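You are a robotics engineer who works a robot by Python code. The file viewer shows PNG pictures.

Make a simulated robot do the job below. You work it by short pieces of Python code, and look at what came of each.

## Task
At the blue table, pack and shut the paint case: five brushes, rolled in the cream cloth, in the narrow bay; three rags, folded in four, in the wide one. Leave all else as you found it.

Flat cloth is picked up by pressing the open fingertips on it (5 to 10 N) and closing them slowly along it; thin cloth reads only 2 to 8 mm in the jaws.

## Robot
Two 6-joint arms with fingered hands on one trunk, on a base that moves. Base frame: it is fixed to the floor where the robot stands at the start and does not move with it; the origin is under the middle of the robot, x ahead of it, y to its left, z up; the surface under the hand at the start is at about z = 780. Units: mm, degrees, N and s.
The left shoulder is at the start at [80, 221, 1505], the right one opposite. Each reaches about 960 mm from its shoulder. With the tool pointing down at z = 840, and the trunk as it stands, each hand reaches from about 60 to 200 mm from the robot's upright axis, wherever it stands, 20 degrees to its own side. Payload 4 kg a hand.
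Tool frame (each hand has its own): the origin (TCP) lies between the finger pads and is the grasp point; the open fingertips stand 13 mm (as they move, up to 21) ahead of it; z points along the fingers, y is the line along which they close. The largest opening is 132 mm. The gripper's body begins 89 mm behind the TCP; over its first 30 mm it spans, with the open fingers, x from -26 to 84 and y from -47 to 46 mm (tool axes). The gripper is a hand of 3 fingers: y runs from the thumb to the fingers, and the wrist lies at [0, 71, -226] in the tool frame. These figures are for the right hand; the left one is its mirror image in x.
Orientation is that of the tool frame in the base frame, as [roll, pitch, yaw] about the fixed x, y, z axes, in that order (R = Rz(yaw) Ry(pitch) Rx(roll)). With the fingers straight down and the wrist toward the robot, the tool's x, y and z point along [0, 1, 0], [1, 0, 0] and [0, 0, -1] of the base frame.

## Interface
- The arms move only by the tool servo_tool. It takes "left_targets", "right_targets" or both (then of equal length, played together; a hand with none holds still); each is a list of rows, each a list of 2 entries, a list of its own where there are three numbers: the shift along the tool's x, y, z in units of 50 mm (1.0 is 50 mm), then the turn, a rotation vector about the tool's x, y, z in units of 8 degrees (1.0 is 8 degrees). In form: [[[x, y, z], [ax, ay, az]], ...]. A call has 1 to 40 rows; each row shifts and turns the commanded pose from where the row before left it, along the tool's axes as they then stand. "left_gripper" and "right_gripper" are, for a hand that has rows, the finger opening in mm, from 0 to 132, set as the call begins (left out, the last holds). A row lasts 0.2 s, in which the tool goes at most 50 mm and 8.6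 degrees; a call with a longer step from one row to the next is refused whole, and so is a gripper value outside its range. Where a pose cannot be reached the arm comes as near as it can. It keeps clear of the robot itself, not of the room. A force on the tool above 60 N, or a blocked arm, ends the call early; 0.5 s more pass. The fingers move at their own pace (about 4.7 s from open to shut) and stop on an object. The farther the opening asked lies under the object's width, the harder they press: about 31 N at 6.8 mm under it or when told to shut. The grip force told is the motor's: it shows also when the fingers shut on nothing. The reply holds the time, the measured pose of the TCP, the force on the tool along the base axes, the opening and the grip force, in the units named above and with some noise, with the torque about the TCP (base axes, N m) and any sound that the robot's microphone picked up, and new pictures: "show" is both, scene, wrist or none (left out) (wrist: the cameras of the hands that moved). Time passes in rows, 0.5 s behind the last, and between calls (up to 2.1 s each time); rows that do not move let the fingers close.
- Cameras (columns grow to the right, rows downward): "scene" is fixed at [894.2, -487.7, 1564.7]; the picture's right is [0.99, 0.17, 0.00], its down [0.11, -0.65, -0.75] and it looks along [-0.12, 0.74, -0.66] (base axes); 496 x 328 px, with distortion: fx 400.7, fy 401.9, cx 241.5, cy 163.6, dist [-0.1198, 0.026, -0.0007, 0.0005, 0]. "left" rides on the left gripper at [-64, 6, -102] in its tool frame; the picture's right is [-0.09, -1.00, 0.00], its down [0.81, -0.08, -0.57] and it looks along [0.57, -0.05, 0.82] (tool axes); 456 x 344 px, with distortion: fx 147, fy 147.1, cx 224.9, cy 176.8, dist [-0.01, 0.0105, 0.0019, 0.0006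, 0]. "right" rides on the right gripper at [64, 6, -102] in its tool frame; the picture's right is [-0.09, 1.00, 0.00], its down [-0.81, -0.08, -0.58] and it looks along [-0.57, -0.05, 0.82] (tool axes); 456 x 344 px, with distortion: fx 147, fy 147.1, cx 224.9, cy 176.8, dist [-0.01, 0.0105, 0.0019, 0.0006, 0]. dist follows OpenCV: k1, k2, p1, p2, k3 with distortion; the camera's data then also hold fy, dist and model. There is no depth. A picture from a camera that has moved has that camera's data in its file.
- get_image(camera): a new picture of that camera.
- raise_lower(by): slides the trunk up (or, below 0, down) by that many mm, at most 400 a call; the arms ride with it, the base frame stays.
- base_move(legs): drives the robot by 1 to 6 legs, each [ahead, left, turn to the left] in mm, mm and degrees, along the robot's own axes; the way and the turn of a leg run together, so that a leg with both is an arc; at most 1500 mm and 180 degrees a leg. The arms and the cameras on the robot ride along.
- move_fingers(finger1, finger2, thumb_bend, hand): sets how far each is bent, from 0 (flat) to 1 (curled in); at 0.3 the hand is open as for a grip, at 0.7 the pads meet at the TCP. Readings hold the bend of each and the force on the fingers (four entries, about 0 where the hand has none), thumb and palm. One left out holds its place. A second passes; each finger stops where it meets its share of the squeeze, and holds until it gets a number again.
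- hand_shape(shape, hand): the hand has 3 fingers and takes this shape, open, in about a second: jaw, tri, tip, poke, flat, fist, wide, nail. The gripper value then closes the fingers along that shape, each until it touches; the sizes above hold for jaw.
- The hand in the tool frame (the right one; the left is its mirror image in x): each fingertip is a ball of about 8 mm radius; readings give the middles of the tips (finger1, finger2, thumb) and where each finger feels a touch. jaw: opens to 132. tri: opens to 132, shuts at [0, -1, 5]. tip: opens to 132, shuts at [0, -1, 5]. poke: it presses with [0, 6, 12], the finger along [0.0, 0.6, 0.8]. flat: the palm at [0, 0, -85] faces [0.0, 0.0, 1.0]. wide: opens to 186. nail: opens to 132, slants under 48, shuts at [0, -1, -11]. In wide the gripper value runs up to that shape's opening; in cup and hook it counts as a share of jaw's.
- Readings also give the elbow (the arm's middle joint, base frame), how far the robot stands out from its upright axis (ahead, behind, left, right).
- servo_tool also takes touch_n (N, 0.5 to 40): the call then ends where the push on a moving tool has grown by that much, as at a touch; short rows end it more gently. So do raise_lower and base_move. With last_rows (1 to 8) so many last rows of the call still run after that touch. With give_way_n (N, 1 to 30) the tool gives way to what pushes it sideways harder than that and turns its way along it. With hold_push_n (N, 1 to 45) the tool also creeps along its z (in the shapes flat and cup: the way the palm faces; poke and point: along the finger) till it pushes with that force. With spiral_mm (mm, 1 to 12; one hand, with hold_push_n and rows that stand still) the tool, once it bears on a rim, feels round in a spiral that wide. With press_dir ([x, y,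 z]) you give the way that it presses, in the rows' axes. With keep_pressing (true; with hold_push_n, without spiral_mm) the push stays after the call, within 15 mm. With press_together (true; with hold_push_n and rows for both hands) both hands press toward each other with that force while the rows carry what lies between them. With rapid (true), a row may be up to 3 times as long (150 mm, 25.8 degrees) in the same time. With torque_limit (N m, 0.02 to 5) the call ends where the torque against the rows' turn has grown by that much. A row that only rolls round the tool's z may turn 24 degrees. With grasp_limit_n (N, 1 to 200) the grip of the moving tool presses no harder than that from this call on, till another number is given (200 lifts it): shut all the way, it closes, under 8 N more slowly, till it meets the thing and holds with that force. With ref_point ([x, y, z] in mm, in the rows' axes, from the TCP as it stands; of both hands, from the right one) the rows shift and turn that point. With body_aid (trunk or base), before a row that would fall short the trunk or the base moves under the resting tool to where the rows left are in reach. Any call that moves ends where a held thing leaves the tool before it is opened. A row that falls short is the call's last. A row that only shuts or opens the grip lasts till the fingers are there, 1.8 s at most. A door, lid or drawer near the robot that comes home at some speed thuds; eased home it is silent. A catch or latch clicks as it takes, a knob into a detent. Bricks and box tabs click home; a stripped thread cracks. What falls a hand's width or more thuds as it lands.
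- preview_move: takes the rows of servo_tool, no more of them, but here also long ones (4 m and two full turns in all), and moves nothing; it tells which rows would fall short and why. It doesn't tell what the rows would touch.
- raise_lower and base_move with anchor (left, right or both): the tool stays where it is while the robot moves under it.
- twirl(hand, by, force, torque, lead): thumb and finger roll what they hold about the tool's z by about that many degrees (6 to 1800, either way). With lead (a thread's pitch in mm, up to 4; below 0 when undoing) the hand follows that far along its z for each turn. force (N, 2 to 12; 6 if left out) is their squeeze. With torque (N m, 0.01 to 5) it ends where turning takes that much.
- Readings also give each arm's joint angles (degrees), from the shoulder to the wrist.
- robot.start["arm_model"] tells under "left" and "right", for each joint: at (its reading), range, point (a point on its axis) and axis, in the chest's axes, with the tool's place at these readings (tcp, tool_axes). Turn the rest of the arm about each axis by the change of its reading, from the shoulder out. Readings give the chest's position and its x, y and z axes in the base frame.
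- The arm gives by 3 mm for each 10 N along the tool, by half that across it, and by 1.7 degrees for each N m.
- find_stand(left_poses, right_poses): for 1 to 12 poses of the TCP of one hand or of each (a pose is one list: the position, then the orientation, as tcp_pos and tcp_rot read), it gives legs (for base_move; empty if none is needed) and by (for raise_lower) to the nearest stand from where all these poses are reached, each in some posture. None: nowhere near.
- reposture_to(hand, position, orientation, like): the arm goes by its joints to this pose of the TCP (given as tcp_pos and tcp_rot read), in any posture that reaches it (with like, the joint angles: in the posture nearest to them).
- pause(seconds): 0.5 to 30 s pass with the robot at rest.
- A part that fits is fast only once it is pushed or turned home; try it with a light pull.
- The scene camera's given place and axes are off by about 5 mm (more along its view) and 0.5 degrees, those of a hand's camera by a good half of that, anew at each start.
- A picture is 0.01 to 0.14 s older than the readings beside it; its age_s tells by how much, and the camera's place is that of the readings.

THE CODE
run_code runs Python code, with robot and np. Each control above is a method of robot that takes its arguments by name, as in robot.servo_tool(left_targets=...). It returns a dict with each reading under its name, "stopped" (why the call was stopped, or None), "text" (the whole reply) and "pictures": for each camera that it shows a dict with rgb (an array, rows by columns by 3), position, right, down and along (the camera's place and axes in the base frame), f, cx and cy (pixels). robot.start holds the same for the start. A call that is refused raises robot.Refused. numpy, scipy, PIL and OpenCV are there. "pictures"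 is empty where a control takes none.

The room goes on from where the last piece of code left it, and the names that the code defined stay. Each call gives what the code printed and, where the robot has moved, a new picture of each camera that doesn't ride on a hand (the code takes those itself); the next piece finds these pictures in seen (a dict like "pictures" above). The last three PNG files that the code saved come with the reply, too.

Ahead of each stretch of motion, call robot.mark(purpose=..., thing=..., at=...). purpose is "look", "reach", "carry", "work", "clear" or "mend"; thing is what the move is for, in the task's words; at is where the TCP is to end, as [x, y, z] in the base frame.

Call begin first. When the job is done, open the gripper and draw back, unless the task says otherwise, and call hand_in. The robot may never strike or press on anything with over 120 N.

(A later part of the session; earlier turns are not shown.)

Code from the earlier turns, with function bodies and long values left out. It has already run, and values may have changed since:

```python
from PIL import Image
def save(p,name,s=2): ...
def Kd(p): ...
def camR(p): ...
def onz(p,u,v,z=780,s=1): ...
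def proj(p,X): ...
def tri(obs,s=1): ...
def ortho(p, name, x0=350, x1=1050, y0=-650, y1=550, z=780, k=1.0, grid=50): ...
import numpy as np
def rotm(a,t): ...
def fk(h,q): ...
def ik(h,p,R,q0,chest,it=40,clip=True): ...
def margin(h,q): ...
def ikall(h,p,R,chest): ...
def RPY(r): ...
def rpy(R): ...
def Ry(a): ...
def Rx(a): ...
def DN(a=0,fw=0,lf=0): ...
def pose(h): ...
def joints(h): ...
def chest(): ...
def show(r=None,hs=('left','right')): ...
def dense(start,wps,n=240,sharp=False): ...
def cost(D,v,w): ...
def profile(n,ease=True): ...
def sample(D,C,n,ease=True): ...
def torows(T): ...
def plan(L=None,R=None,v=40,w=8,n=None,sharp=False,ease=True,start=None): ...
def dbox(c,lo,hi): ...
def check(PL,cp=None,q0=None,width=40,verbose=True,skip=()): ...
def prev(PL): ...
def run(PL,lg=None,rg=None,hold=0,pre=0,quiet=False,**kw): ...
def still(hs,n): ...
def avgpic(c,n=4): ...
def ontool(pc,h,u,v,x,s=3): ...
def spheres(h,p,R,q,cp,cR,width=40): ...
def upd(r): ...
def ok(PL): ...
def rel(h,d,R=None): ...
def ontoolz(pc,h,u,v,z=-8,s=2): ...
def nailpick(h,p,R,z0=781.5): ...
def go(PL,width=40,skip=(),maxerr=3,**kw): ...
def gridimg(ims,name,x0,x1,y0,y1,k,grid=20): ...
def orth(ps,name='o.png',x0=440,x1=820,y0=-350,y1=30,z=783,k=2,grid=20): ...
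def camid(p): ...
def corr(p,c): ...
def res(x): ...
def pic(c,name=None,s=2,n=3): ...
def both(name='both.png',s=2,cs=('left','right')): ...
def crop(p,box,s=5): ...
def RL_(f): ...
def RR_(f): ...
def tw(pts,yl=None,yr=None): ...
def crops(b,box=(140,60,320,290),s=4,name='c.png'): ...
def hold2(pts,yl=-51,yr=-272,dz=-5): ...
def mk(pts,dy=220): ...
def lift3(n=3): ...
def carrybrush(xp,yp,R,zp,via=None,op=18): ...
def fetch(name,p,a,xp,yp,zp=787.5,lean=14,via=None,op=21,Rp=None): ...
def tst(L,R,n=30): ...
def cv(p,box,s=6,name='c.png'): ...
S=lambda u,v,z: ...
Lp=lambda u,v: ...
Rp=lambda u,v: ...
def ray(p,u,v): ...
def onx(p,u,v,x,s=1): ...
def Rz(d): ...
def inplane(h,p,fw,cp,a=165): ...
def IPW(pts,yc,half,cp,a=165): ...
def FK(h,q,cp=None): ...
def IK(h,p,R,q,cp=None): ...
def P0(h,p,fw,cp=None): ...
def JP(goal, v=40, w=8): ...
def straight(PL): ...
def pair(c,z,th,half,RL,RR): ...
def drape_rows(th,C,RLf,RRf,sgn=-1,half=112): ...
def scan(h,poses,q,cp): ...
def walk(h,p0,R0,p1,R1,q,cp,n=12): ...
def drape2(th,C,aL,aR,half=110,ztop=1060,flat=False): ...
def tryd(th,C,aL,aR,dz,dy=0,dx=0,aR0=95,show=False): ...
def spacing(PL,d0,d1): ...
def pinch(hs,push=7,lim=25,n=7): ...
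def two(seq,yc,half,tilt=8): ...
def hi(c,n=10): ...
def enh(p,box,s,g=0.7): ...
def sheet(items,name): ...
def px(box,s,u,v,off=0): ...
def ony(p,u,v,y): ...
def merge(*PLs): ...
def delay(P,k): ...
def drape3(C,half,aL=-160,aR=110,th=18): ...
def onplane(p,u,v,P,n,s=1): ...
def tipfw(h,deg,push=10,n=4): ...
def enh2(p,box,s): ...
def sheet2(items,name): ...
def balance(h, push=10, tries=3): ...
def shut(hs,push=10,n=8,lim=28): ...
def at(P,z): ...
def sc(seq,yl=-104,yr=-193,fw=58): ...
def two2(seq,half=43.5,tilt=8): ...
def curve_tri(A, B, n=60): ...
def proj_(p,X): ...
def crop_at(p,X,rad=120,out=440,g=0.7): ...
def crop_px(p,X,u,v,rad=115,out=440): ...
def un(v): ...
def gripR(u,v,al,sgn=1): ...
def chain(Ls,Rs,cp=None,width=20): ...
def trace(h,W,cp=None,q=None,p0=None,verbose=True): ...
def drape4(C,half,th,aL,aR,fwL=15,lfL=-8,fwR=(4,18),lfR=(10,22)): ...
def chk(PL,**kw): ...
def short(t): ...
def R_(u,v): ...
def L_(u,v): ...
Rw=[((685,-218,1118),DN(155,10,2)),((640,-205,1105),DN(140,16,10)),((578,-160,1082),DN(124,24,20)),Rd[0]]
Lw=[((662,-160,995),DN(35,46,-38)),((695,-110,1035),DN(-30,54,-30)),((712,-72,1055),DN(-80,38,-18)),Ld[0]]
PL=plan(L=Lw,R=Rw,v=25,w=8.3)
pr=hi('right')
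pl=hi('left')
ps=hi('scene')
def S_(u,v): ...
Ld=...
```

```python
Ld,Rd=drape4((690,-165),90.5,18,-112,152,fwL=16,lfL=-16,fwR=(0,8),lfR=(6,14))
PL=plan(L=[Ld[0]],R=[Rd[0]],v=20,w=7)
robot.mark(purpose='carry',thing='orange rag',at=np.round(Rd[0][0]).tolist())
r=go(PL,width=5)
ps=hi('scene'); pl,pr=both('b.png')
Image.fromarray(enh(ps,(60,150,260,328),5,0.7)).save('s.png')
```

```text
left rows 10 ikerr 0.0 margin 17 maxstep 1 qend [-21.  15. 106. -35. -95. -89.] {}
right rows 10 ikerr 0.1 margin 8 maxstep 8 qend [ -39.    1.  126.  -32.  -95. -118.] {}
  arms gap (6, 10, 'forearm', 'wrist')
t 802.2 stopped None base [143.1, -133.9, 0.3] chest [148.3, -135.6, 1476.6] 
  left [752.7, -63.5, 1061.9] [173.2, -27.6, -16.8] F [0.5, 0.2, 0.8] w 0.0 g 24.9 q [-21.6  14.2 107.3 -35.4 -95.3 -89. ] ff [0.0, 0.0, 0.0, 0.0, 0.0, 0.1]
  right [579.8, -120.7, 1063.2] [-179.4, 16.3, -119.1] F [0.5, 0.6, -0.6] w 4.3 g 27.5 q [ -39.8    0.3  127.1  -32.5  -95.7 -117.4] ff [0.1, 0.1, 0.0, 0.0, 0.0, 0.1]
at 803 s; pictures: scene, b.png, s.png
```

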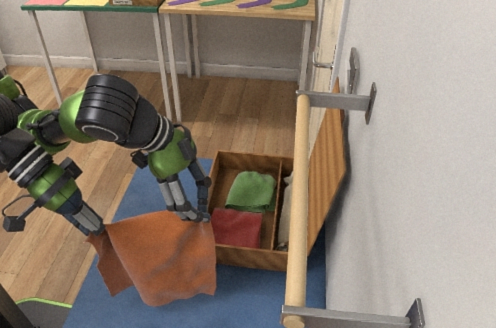

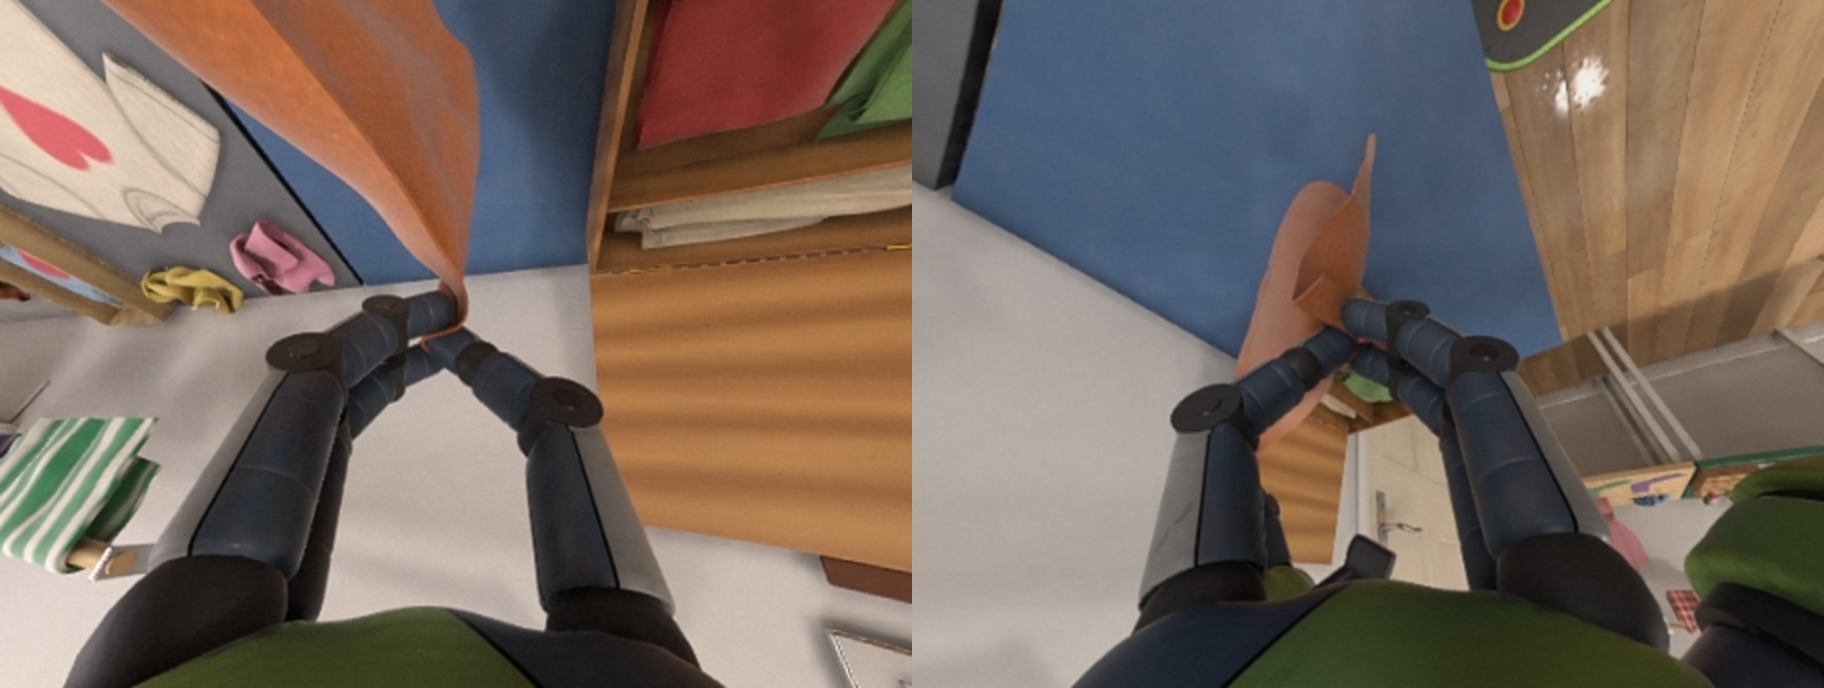

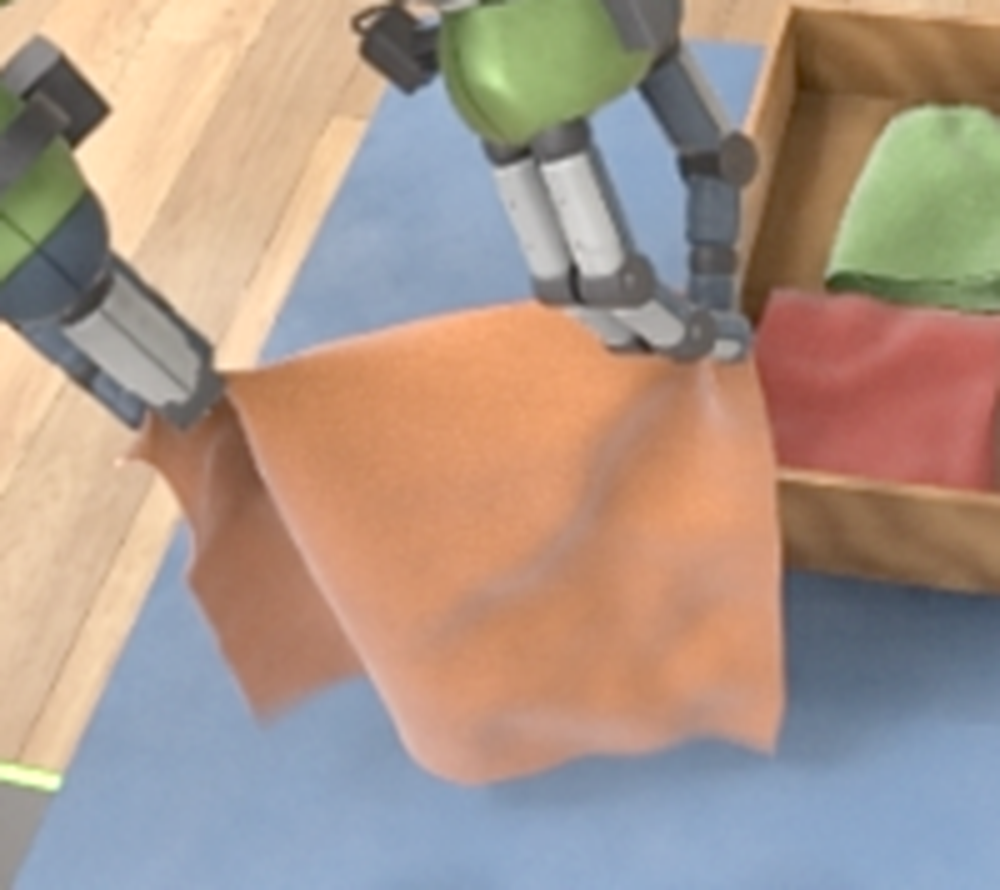

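```python
ps=hi('scene'); pl=hi('left'); pr=hi('right')
sheet([(pr,(150,50,260,200),6,0.55),(ps,(80,230,230,320),7,0.7)],'c.png')
```

```text
at 803 s; pictures: c.png
```

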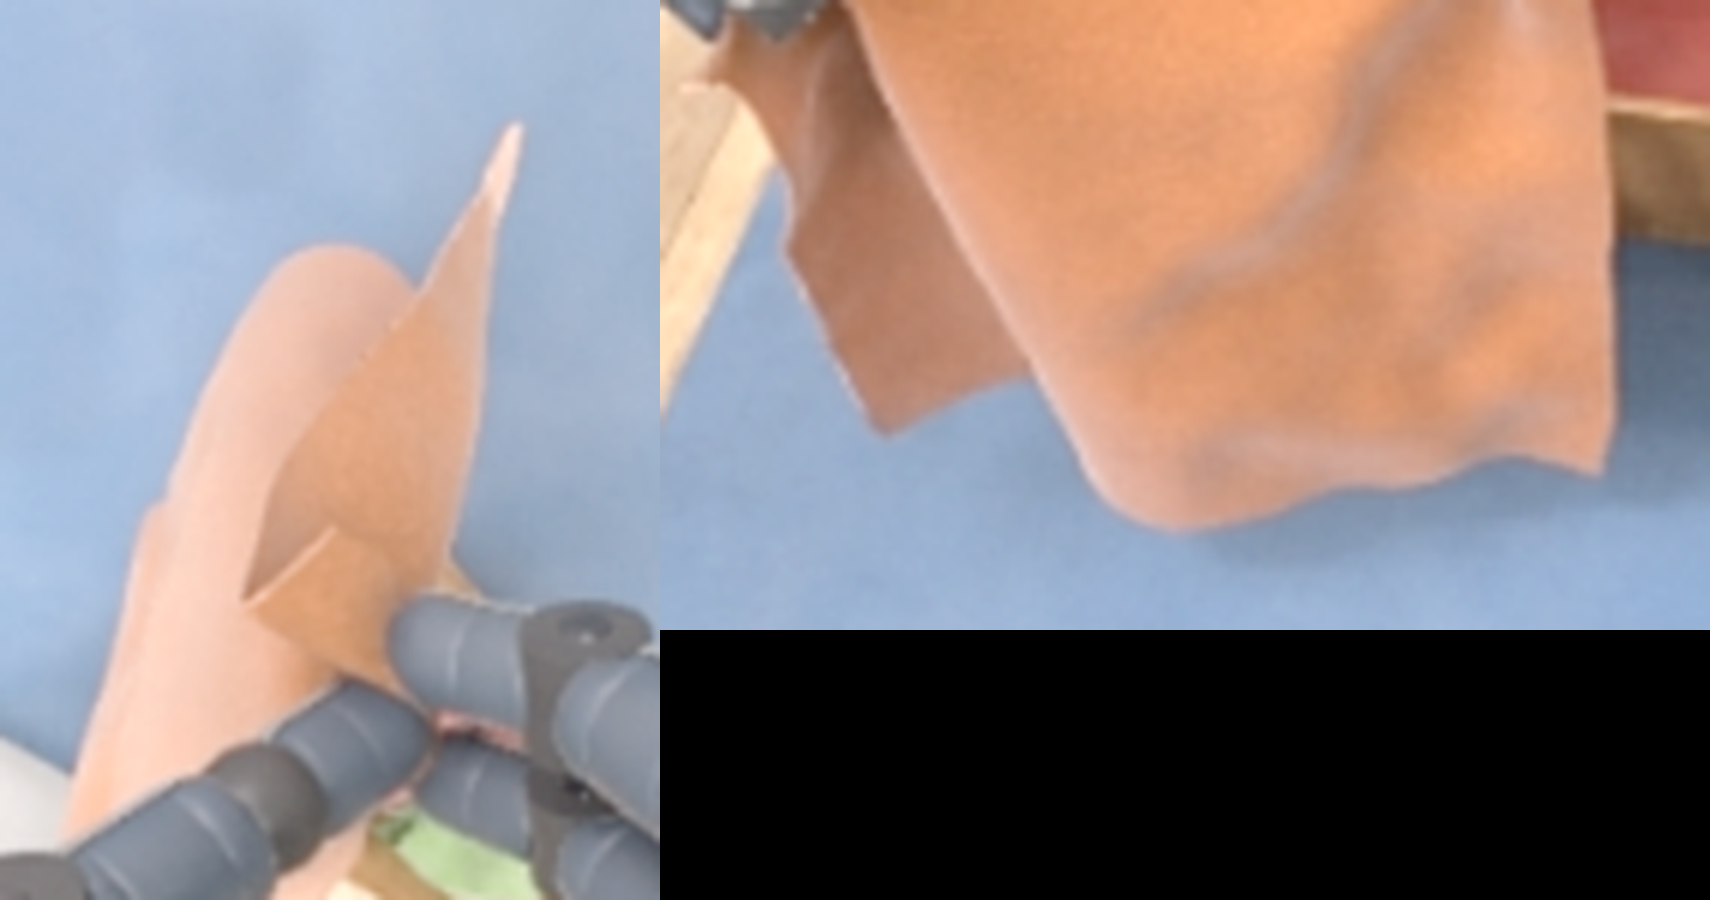

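```python
def R_(u,v): return (pr,)+px((150,50,260,200),6,u,v)
def S_(u,v): return (ps,)+px((80,230,230,320),7,u,v,660)
print('D',tri([R_(518,120),S_(885,438)]))
print('C',tri([R_(160,500),S_(1600,475)]))
print('A',tri([R_(332,527),S_(680,90)]))
_=curve_tri([S_(1100,495),S_(1180,532),S_(1300,500)],[R_(420,290),R_(380,252),R_(330,243),R_(280,262),R_(230,335),R_(180,450)],n=10)
```

```text
D (array([ 557.2, -112.7,  828.8]), [0.2, 0.2])
C (array([764.8, -74.3, 805.7]), [0.5, 0.5])
A (array([ 577.4, -150.2, 1052.5]), [1.1, 1.1])
[ 631. -123.  839.] [0.0, 0.0]
[636. -99. 775.] [0.1, 0.1]
[ 687. -111.  834.] [0.6, 0.6]
at 803 s; pictures: none, as the robot has not moved
```

```python
th=18; t_=np.radians(th); dd=np.array([np.cos(t_),np.sin(t_),0]); ww=np.array([np.sin(t_),-np.cos(t_),0]); E=np.array([690,-165,0])-ww*62
def dr(seq,half=90.5,aR=145):
    L=[];R=[]
    for s,z,dz,ds in seq:
        k=np.clip((z-810)/250,0,1); hh=np.sqrt((2*half)**2-dz*dz-ds*ds)/2
        L.append((E+ww*s+dd*hh+[0,0,z],DN(-112,16+8*k,-16)))
        R.append((E+ww*(s+ds)-dd*hh+[0,0,z-dz],DN(aR,8*k,6+8*k)))
    return L,R
Ld,Rd=dr([(-12,1040,14,0),(12,1012,18,0),(48,978,20,0),(88,942,20,0),(108,922,20,0)],half=92)
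PL=plan(L=Ld,R=Rd,v=17,w=7)
robot.mark(purpose='work',thing='orange rag (first fold)',at=np.round(Rd[-1][0]).tolist())
r=go(PL,width=5)
ps=hi('scene'); pl,pr=both('b.png')
Image.fromarray(enh(ps,(60,200,260,328),6,0.7)).save('s.png')
```

```text
left rows 15 ikerr 0.3 margin 21 maxstep 4 qend [-31.  26.  67. -36. -80. -68.] {}
right rows 15 ikerr 0.2 margin 20 maxstep 3 qend [ -21.   -6.  106.  -27.  -73. -119.] {}
  arms gap (-15, 6, 'forearm', 'wrist')
t 807.2 stopped None base [143.0, -133.9, 0.3] chest [148.6, -136.3, 1476.6] 
  left [790.5, -182.0, 922.2] [171.3, -23.7, -17.3] F [0.7, 0.5, 0.6] w 0.0 g 25.0 q [-30.8  25.3  68.3 -36.3 -80.4 -68.1] ff [0.1, 0.1, 0.0, 0.0, 0.0, 0.0]
  right [616.8, -237.5, 902.2] [177.5, 9.5, -125.7] F [0.0, 0.7, -0.8] w 4.3 g 27.5 q [ -21.1   -6.2  107.4  -27.4  -73.6 -118.4] ff [0.0, 0.1, 0.1, 0.0, 0.0, 0.1]
at 807 s; pictures: scene, b.png, s.png
```

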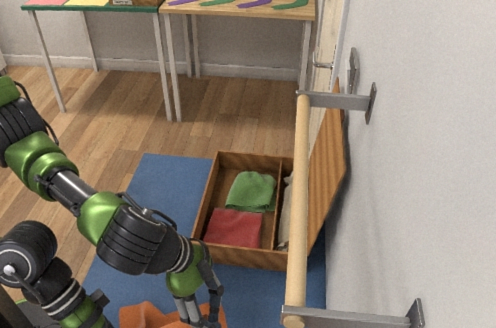

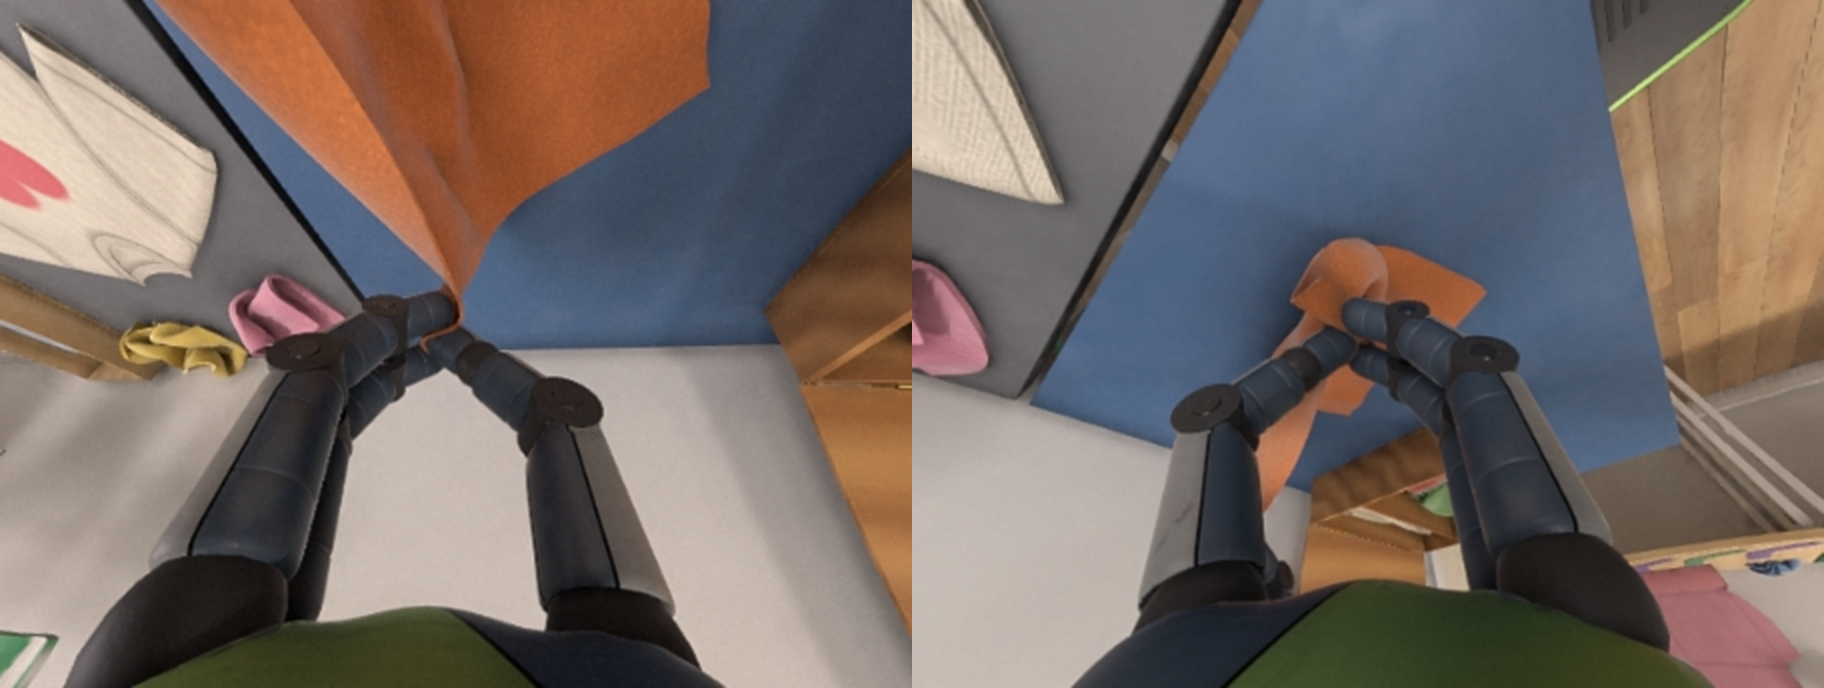

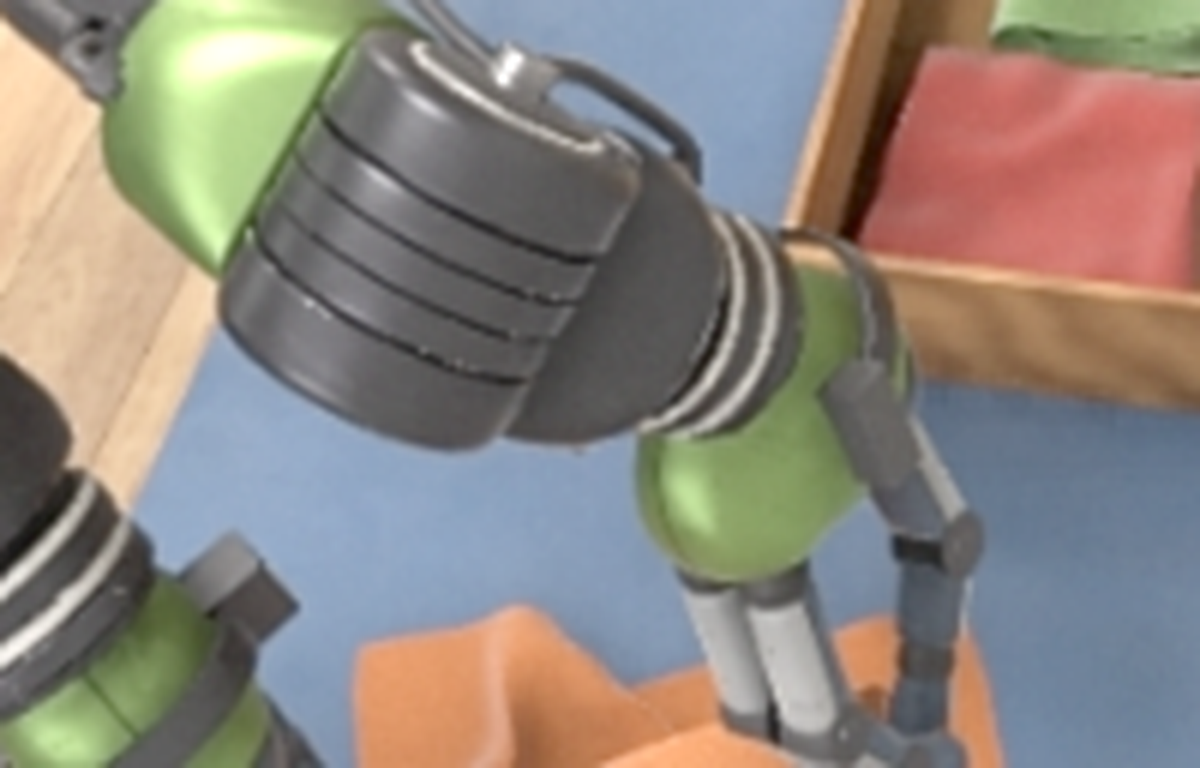

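```python
def S_(u,v): return (ps,)+px((60,200,260,328),6,u,v)
print('D',onz(pr,1486-912,290,782,2),onz(*S_(357,650),782),'C',onz(pl,710,87,782,2),onz(*S_(968,622),782))
for a,fw,lf in ((125,-15,2),(135,-20,4),(120,-8,4)):
    PL=plan(L=[pose('left')],R=[(pose('right')[0],DN(a,fw,lf))],v=10,w=7); print(a,fw,lf,short(chk(PL,width=5)))
sheet([(pr,(170,100,310,220),7,0.6)],'c.png')
```

```text
D [ 565.7 -122.3  782. ] [ 566.2 -121.5  782. ] C [776.9 -66.2 782. ] [778.6 -71.8 782. ]
125 -15 2 ikerr 0.1 margin 35 | ikerr 0.0 margin 14 gap (-82, 6, 'forearm', 'wrist') 
135 -20 4 ikerr 0.1 margin 35 | ikerr 0.0 margin 18 gap (-82, 5, 'forearm', 'wrist') 
120 -8 4 ikerr 0.1 margin 35 | ikerr 0.0 margin 16 gap (-68, 5, 'forearm', 'wrist')
at 807 s; pictures: c.png
```

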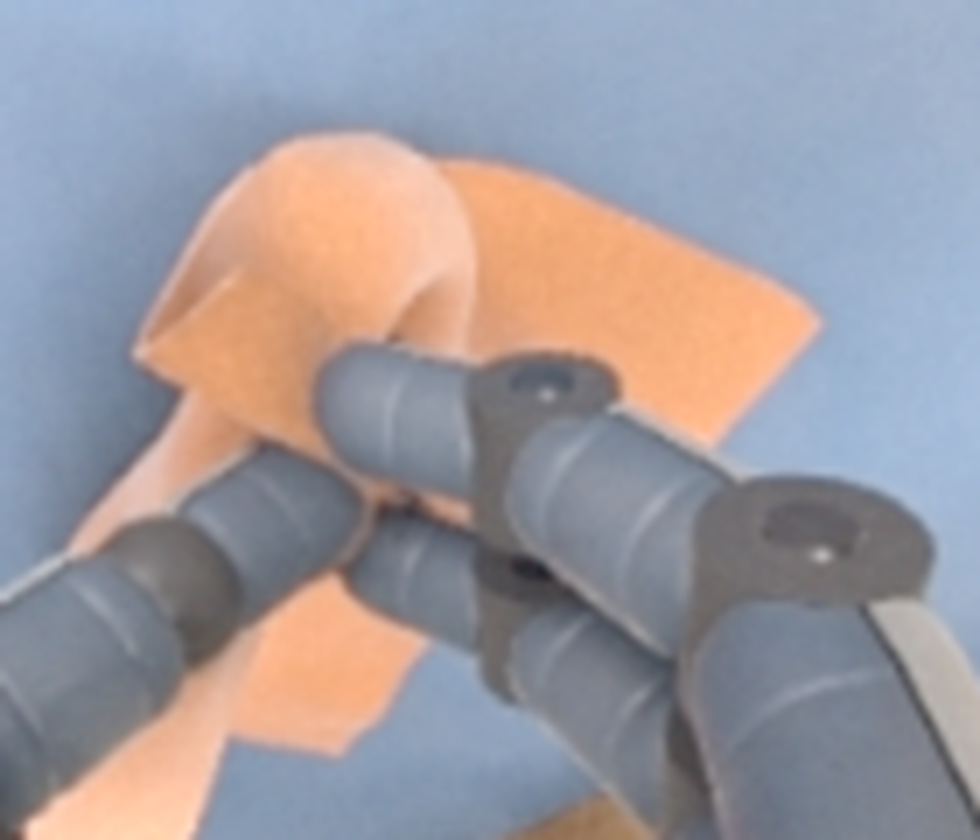

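```python
Ld,Rd=dr([(160,912,20,0),(235,905,20,0)],half=92.5)
PL=plan(L=Ld,R=Rd,v=22,w=7)
print(np.round(Ld[-1][0]),np.round(Rd[-1][0]))
robot.mark(purpose='work',thing='orange rag (draw it flat)',at=np.round(Rd[-1][0]).tolist())
r=go(PL,width=5)
ps=hi('scene'); pl,pr=both('b.png')
```

```text
[ 831. -301.  905.] [ 656. -358.  885.]
left rows 7 ikerr 18.6 margin 22 maxstep 12 qend [-38.  48.  27. -39. -70. -52.] {}
right rows 7 ikerr 0.2 margin 34 maxstep 4 qend [  -0.   -3.  101.  -17.  -63. -138.] {}
  arms gap (-7, 0, 'forearm', 'wrist')
Traceback (most recent call last):
  File "code313", line 5, in <module>
    r=go(PL,width=5)
  File "code28", line 10, in go
    if bad or not ok(PL): raise SystemExit('not run')
                          ^^^^^^^^^^^^^^^^^^^^^^^^^^^
SystemExit: not run
at 807 s; pictures: none, as the robot has not moved
```

```python
Ld,Rd=dr([(158,910,20,0)],half=92.5)
Ld=[(p+dd*14,R) for p,R in Ld]; Rd=[(p+dd*14,R) for p,R in Rd]
PL=plan(L=Ld,R=Rd,v=20,w=7)
robot.mark(purpose='work',thing='orange rag (draw it flat)',at=np.round(Rd[-1][0]+[0,-75,0]).tolist())
r=go(PL,width=5,quiet=True)
r=robot.base_move(legs=[[0,-78,0]]); upd(r); print(r['stopped'],pose('left')[0],pose('right')[0],chest()[0])
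ps=hi('scene'); pl,pr=both('b.png')
```

```text
left rows 3 ikerr 0.1 margin 37 maxstep 8 qend [-33.  37.  47. -38. -74. -61.] {}
right rows 3 ikerr 0.0 margin 42 maxstep 3 qend [ -13.   -3.  102.  -23.  -68. -126.] {}
  arms gap (-7, 0, 'forearm', 'wrist')
None [ 820.2 -297.3  909.9] [ 645.8 -354.9  890. ] [ 149.4 -210.9 1476.6]
at 810 s; pictures: scene, b.png
```

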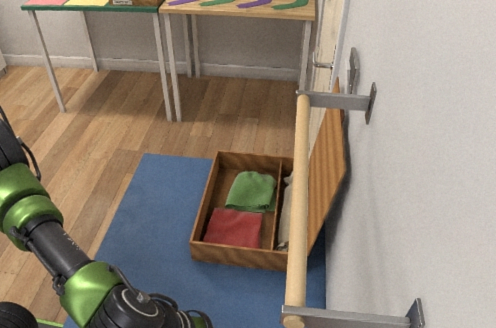

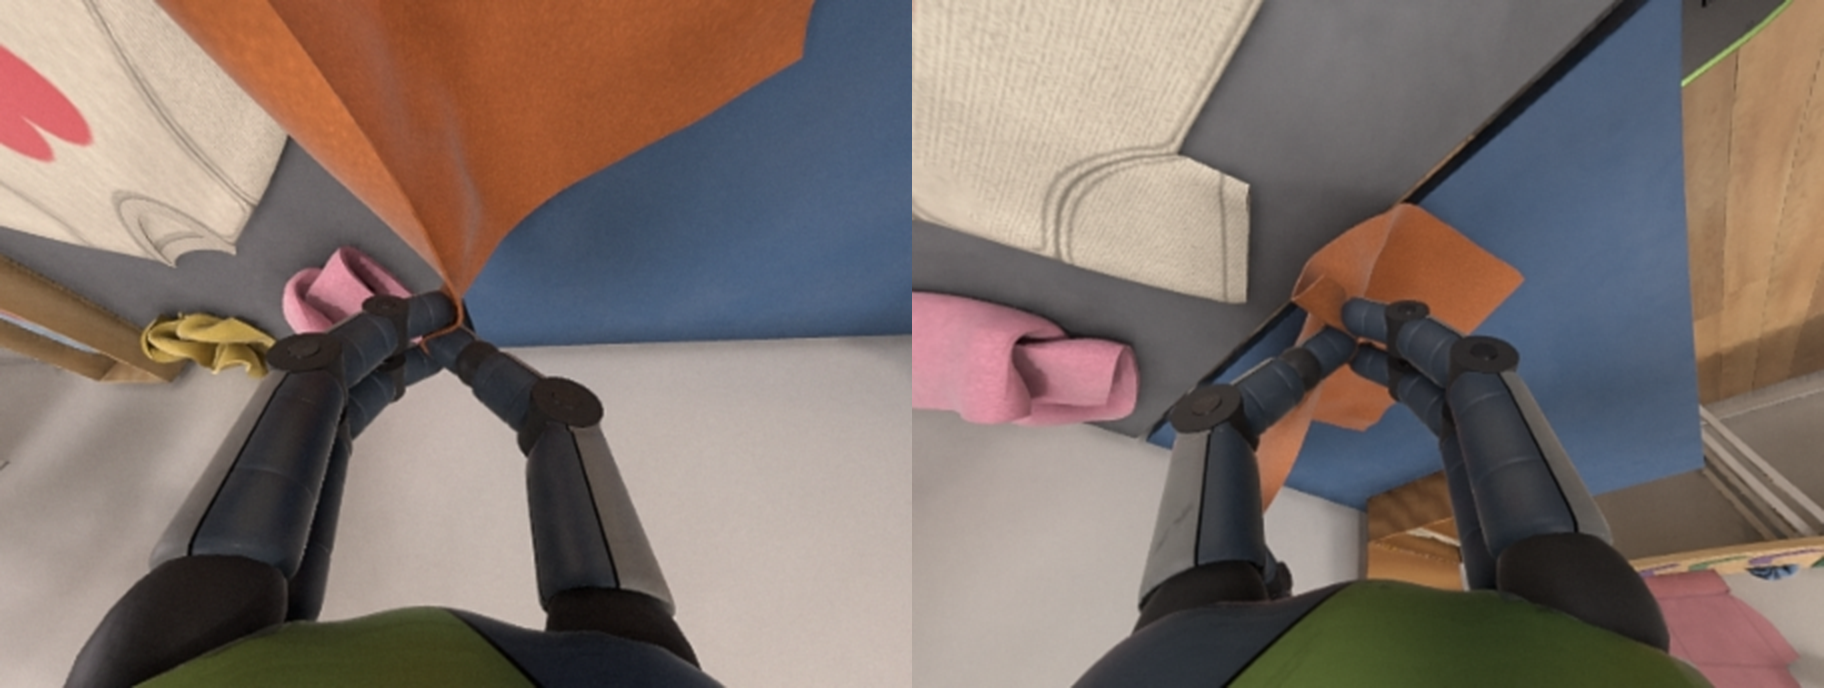

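```python
D_=onz(pr,1524-912,279,782,2); C_=onz(pl,802,58,782,2); C2=onz(pr,1367-912,431,782,2)
print(D_,C_,C2,np.linalg.norm(D_-C_))
print('near bend',onz(pr,1408-912,203,788,2),'far',onz(pl,565,186,785,2),onz(pl,690,125,783,2))
orth([pl,pr],'o.png',x0=520,x1=860,y0=-380,y1=-100,z=782,k=2.5)
sheet([(pr,(170,80,330,230),6,0.6)],'c.png')
```

```text
[ 566.2 -239.1  782. ] [ 801.3 -156.4  782. ] [ 796.8 -153.   782. ] 249.240709633428
near bend [ 605. -349.  788.] far [ 833.3 -245.2  785. ] [ 815.5 -188.3  783. ]
at 810 s; pictures: o.png, c.png
```

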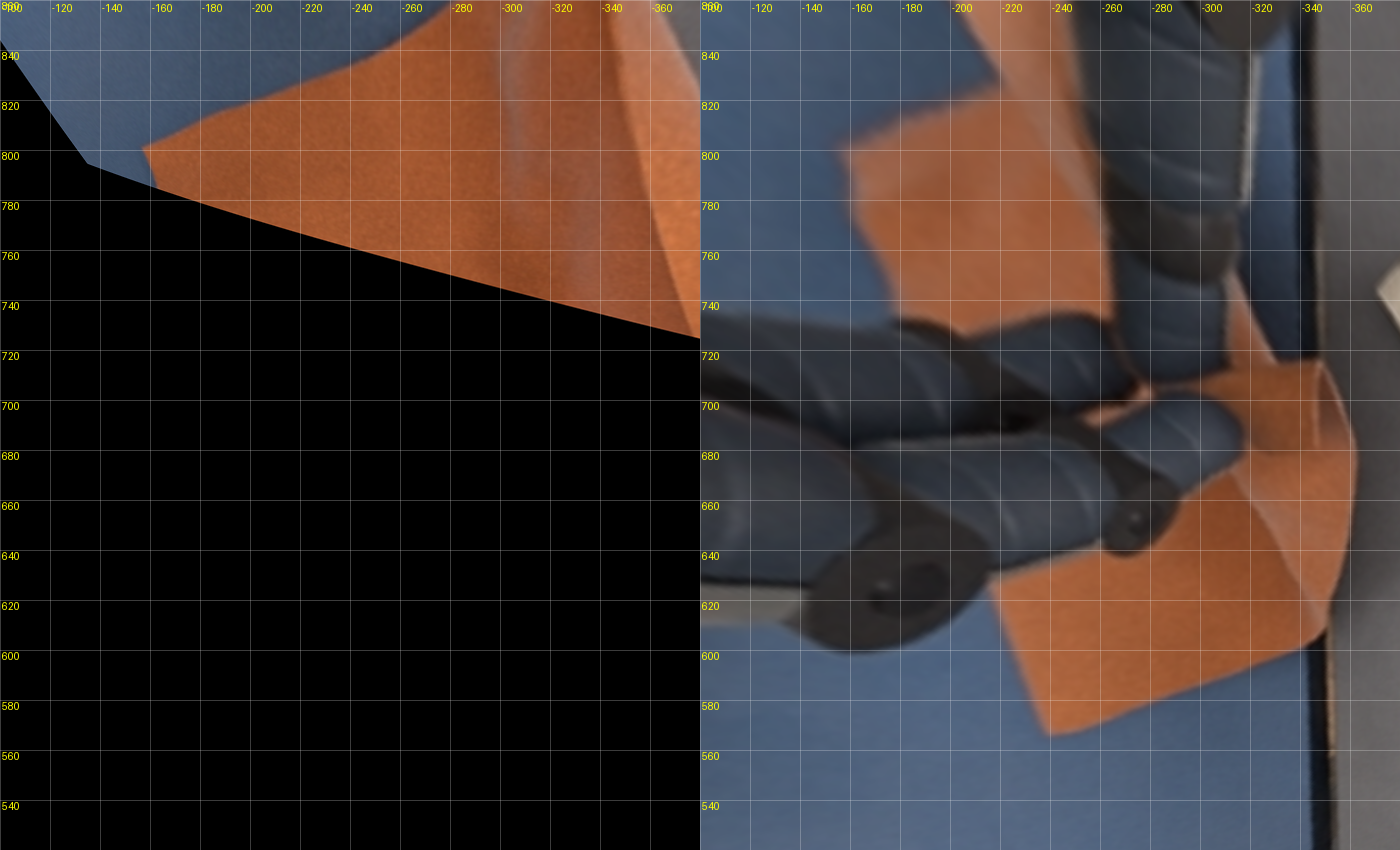

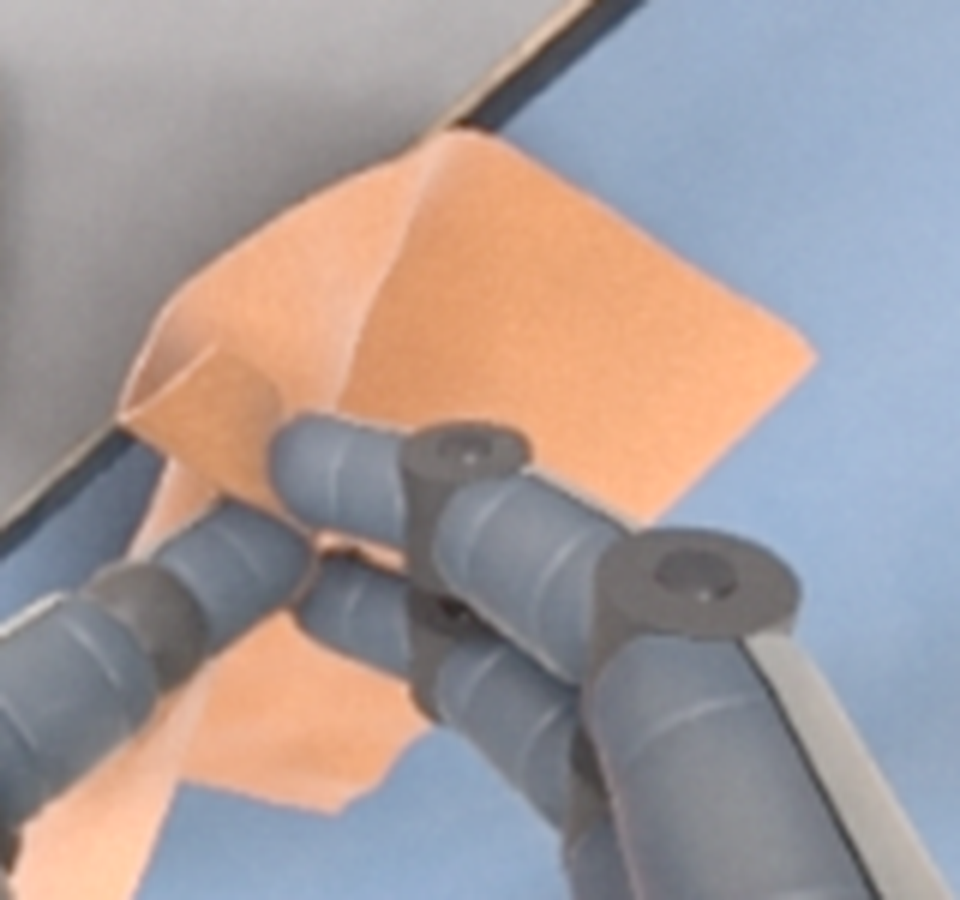

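```python
dd=un(C_-D_); dd[2]=0; ww=np.array([dd[1],-dd[0],0]); D0=np.array([D_[0],D_[1],0]); C0=np.array([C_[0],C_[1],0])
def dr2(seq,inL=28,inR=38):
    L=[];R=[]
    for sl,zl,sr,zr,aR,lf in seq:
        L.append((C0+ww*sl-dd*inL+[0,0,zl],DN(-112,17,-16))); R.append((D0+ww*sr+dd*inR+[0,0,zr],DN(aR,2,lf)))
    return L,R
Ld,Rd=dr2([(128,901,128,882,142,8),(95,870,96,851,136,9),(60,837,66,821,130,10),(38,817,52,808,126,10)])
PL=plan(L=Ld,R=Rd,v=15,w=7)
print([int(np.linalg.norm(a[0]-b[0])) for a,b in zip(PL['left'],PL['right'])])
robot.mark(purpose='work',thing='orange rag (first fold)',at=np.round(Rd[-1][0]).tolist())
r=go(PL,width=5)
pl,pr=both('b.png')
orth([pl,pr],'o.png',x0=520,x1=860,y0=-380,y1=-100,z=784,k=2.5)
```

```text
[184, 184, 184, 183, 183, 183, 183, 183, 183, 183, 183, 183]
left rows 11 ikerr 0.2 margin 41 maxstep 2 qend [-25.  26.  49. -37. -64. -64.] {}
right rows 11 ikerr 0.3 margin 40 maxstep 4 qend [-26.   2.  84. -33. -75. -91.] {}
  arms gap (-9, 11, 'forearm', 'wrist')
t 813.2 stopped None base [148.2, -211.9, 0.3] chest [149.3, -212.1, 1476.6] 
  left [787.2, -202.1, 817.1] [171.0, -21.4, -17.9] F [-0.5, -0.1, 0.8] w 0.0 g 25.0 q [-25.3  25.   51.5 -37.4 -64.6 -64. ] ff [0.0, 0.0, 0.0, 0.0, 0.0, 0.1]
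  right [619.7, -276.2, 807.5] [173.0, 7.4, -144.5] F [0.2, 0.8, -0.6] w 4.3 g 27.6 q [-26.6   0.9  84.8 -32.8 -75.4 -90.8] ff [0.0, 0.1, 0.0, 0.0, 0.1, 0.0]
at 813 s; pictures: scene, b.png, o.png
```

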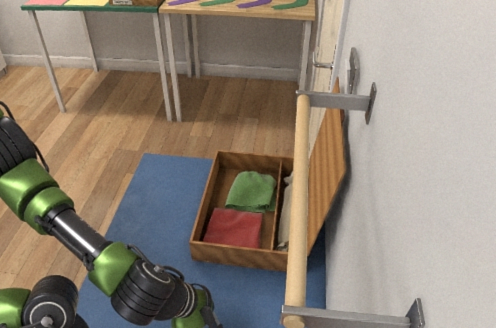

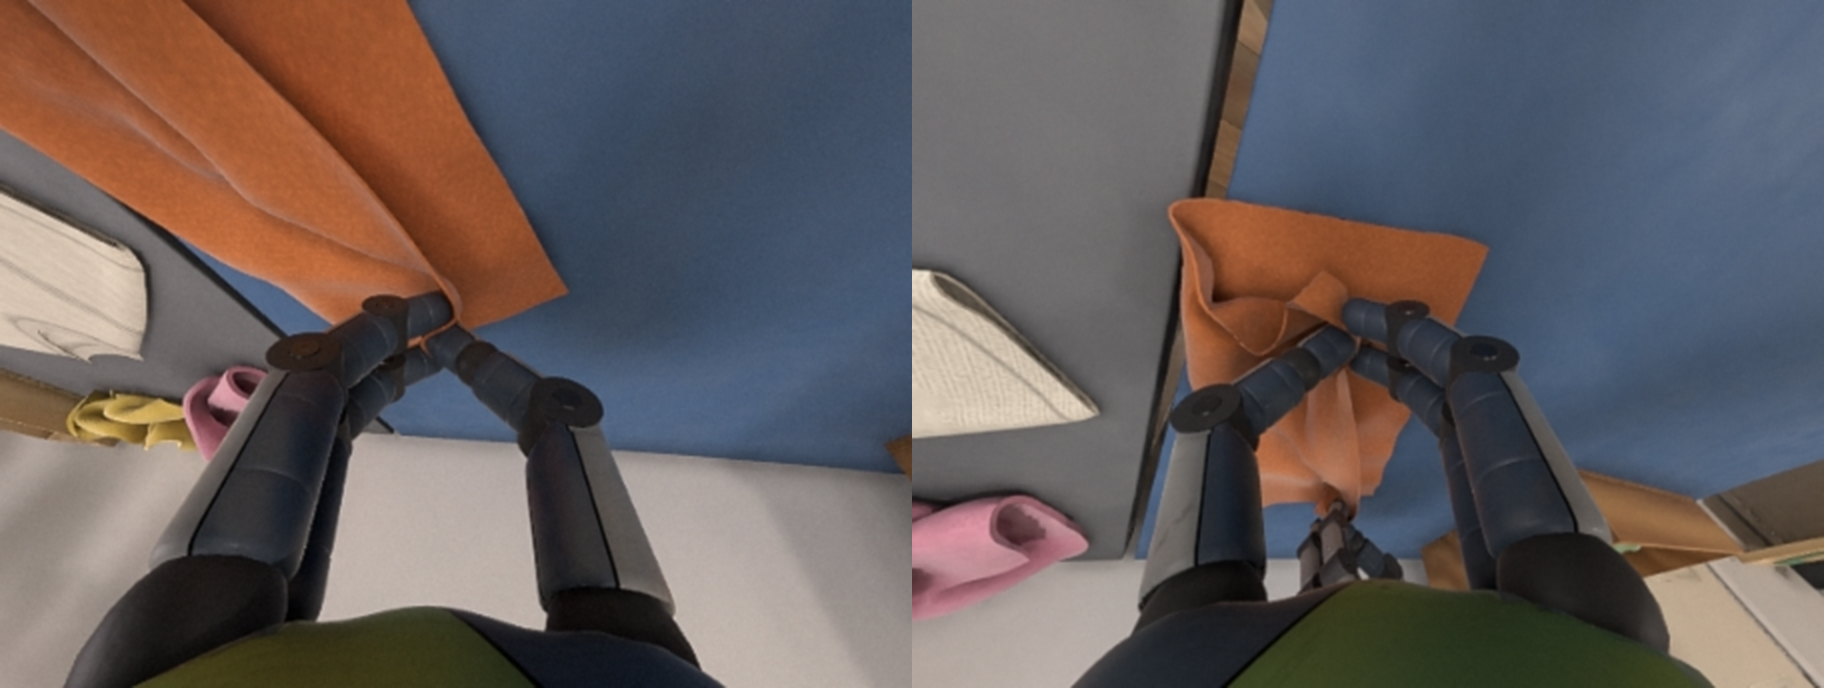

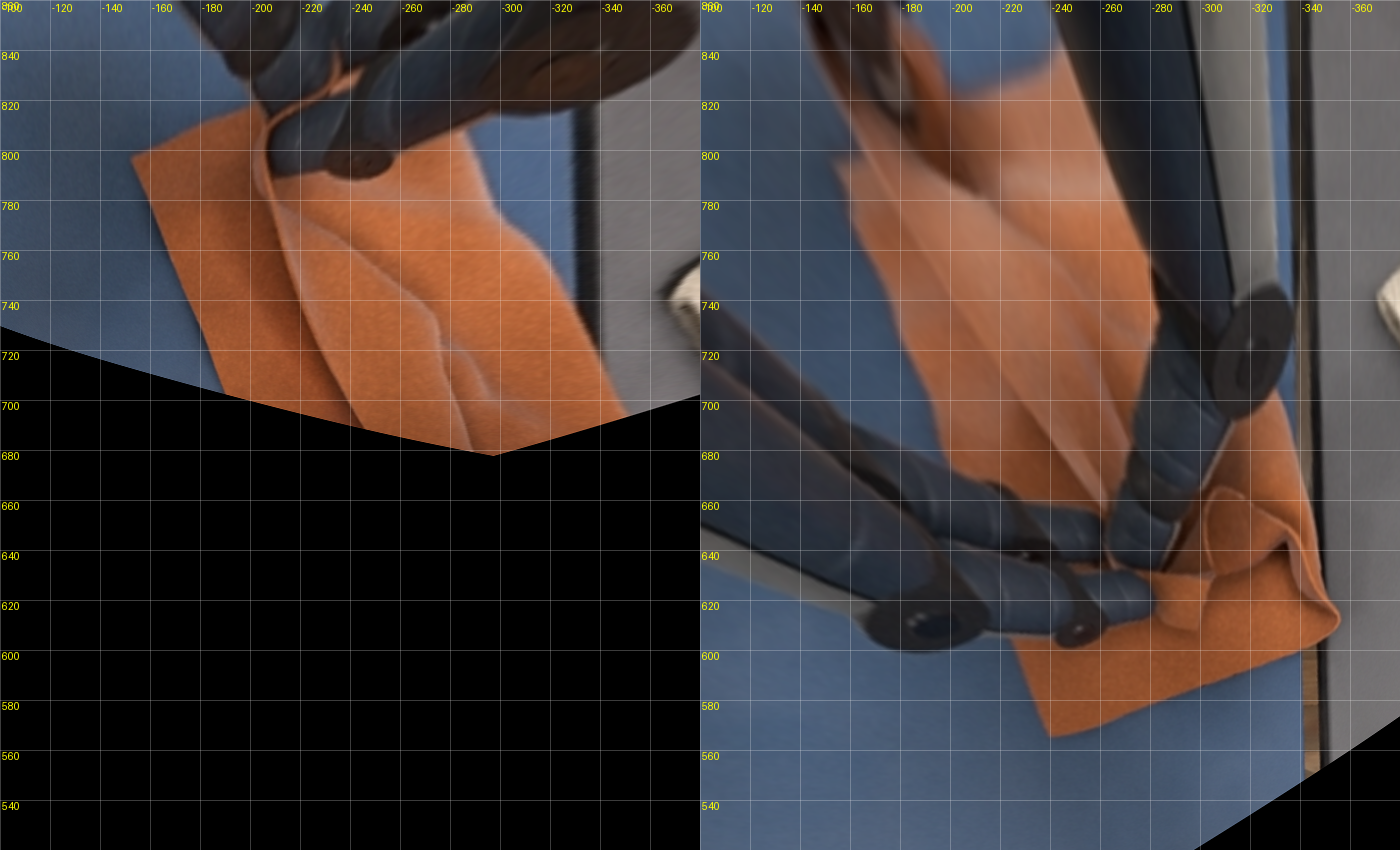

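```python
C0=np.array([798,-154,0.])
L=[(C0+ww*15-dd*27+[0,0,803],DN(-108,17,-16))]; R=[(D0+ww*22+dd*36+[0,0,804],DN(104,4,14))]
PL=plan(L=L,R=R,v=9,w=6)
print([int(np.linalg.norm(a[0]-b[0])) for a,b in zip(PL['left'],PL['right'])])
r=go(PL,width=5)
pl,pr=both('b.png')
orth([pl,pr],'o.png',x0=520,x1=860,y0=-380,y1=-100,z=786,k=2.5)
```

```text
[183, 183, 183, 183, 184, 184]
left rows 5 ikerr 0.1 margin 48 maxstep 1 qend [-23.  24.  51. -36. -64. -63.] {}
right rows 5 ikerr 0.2 margin 28 maxstep 5 qend [-29.   4.  81. -28. -87. -70.] {}
  arms gap (-21, 5, 'forearm', 'wrist')
t 814.6 stopped None base [148.2, -212.0, 0.3] chest [149.0, -211.9, 1476.7] 
  left [777.4, -177.5, 803.4] [169.0, -20.5, -13.6] F [-1.5, -1.8, 2.6] w 0.0 g 25.2 q [-22.9  22.9  52.7 -35.6 -64.9 -63.2] ff [0.0, 0.1, 0.1, 0.0, 0.0, 0.0]
  right [607.2, -247.5, 804.8] [167.3, 7.2, -167.1] F [2.0, 2.0, -1.2] w 4.3 g 27.9 q [-29.4   3.2  82.2 -28.2 -87.4 -69.6] ff [0.0, 0.0, 0.0, 0.0, 0.0, 0.0]
at 815 s; pictures: scene, b.png, o.png
```

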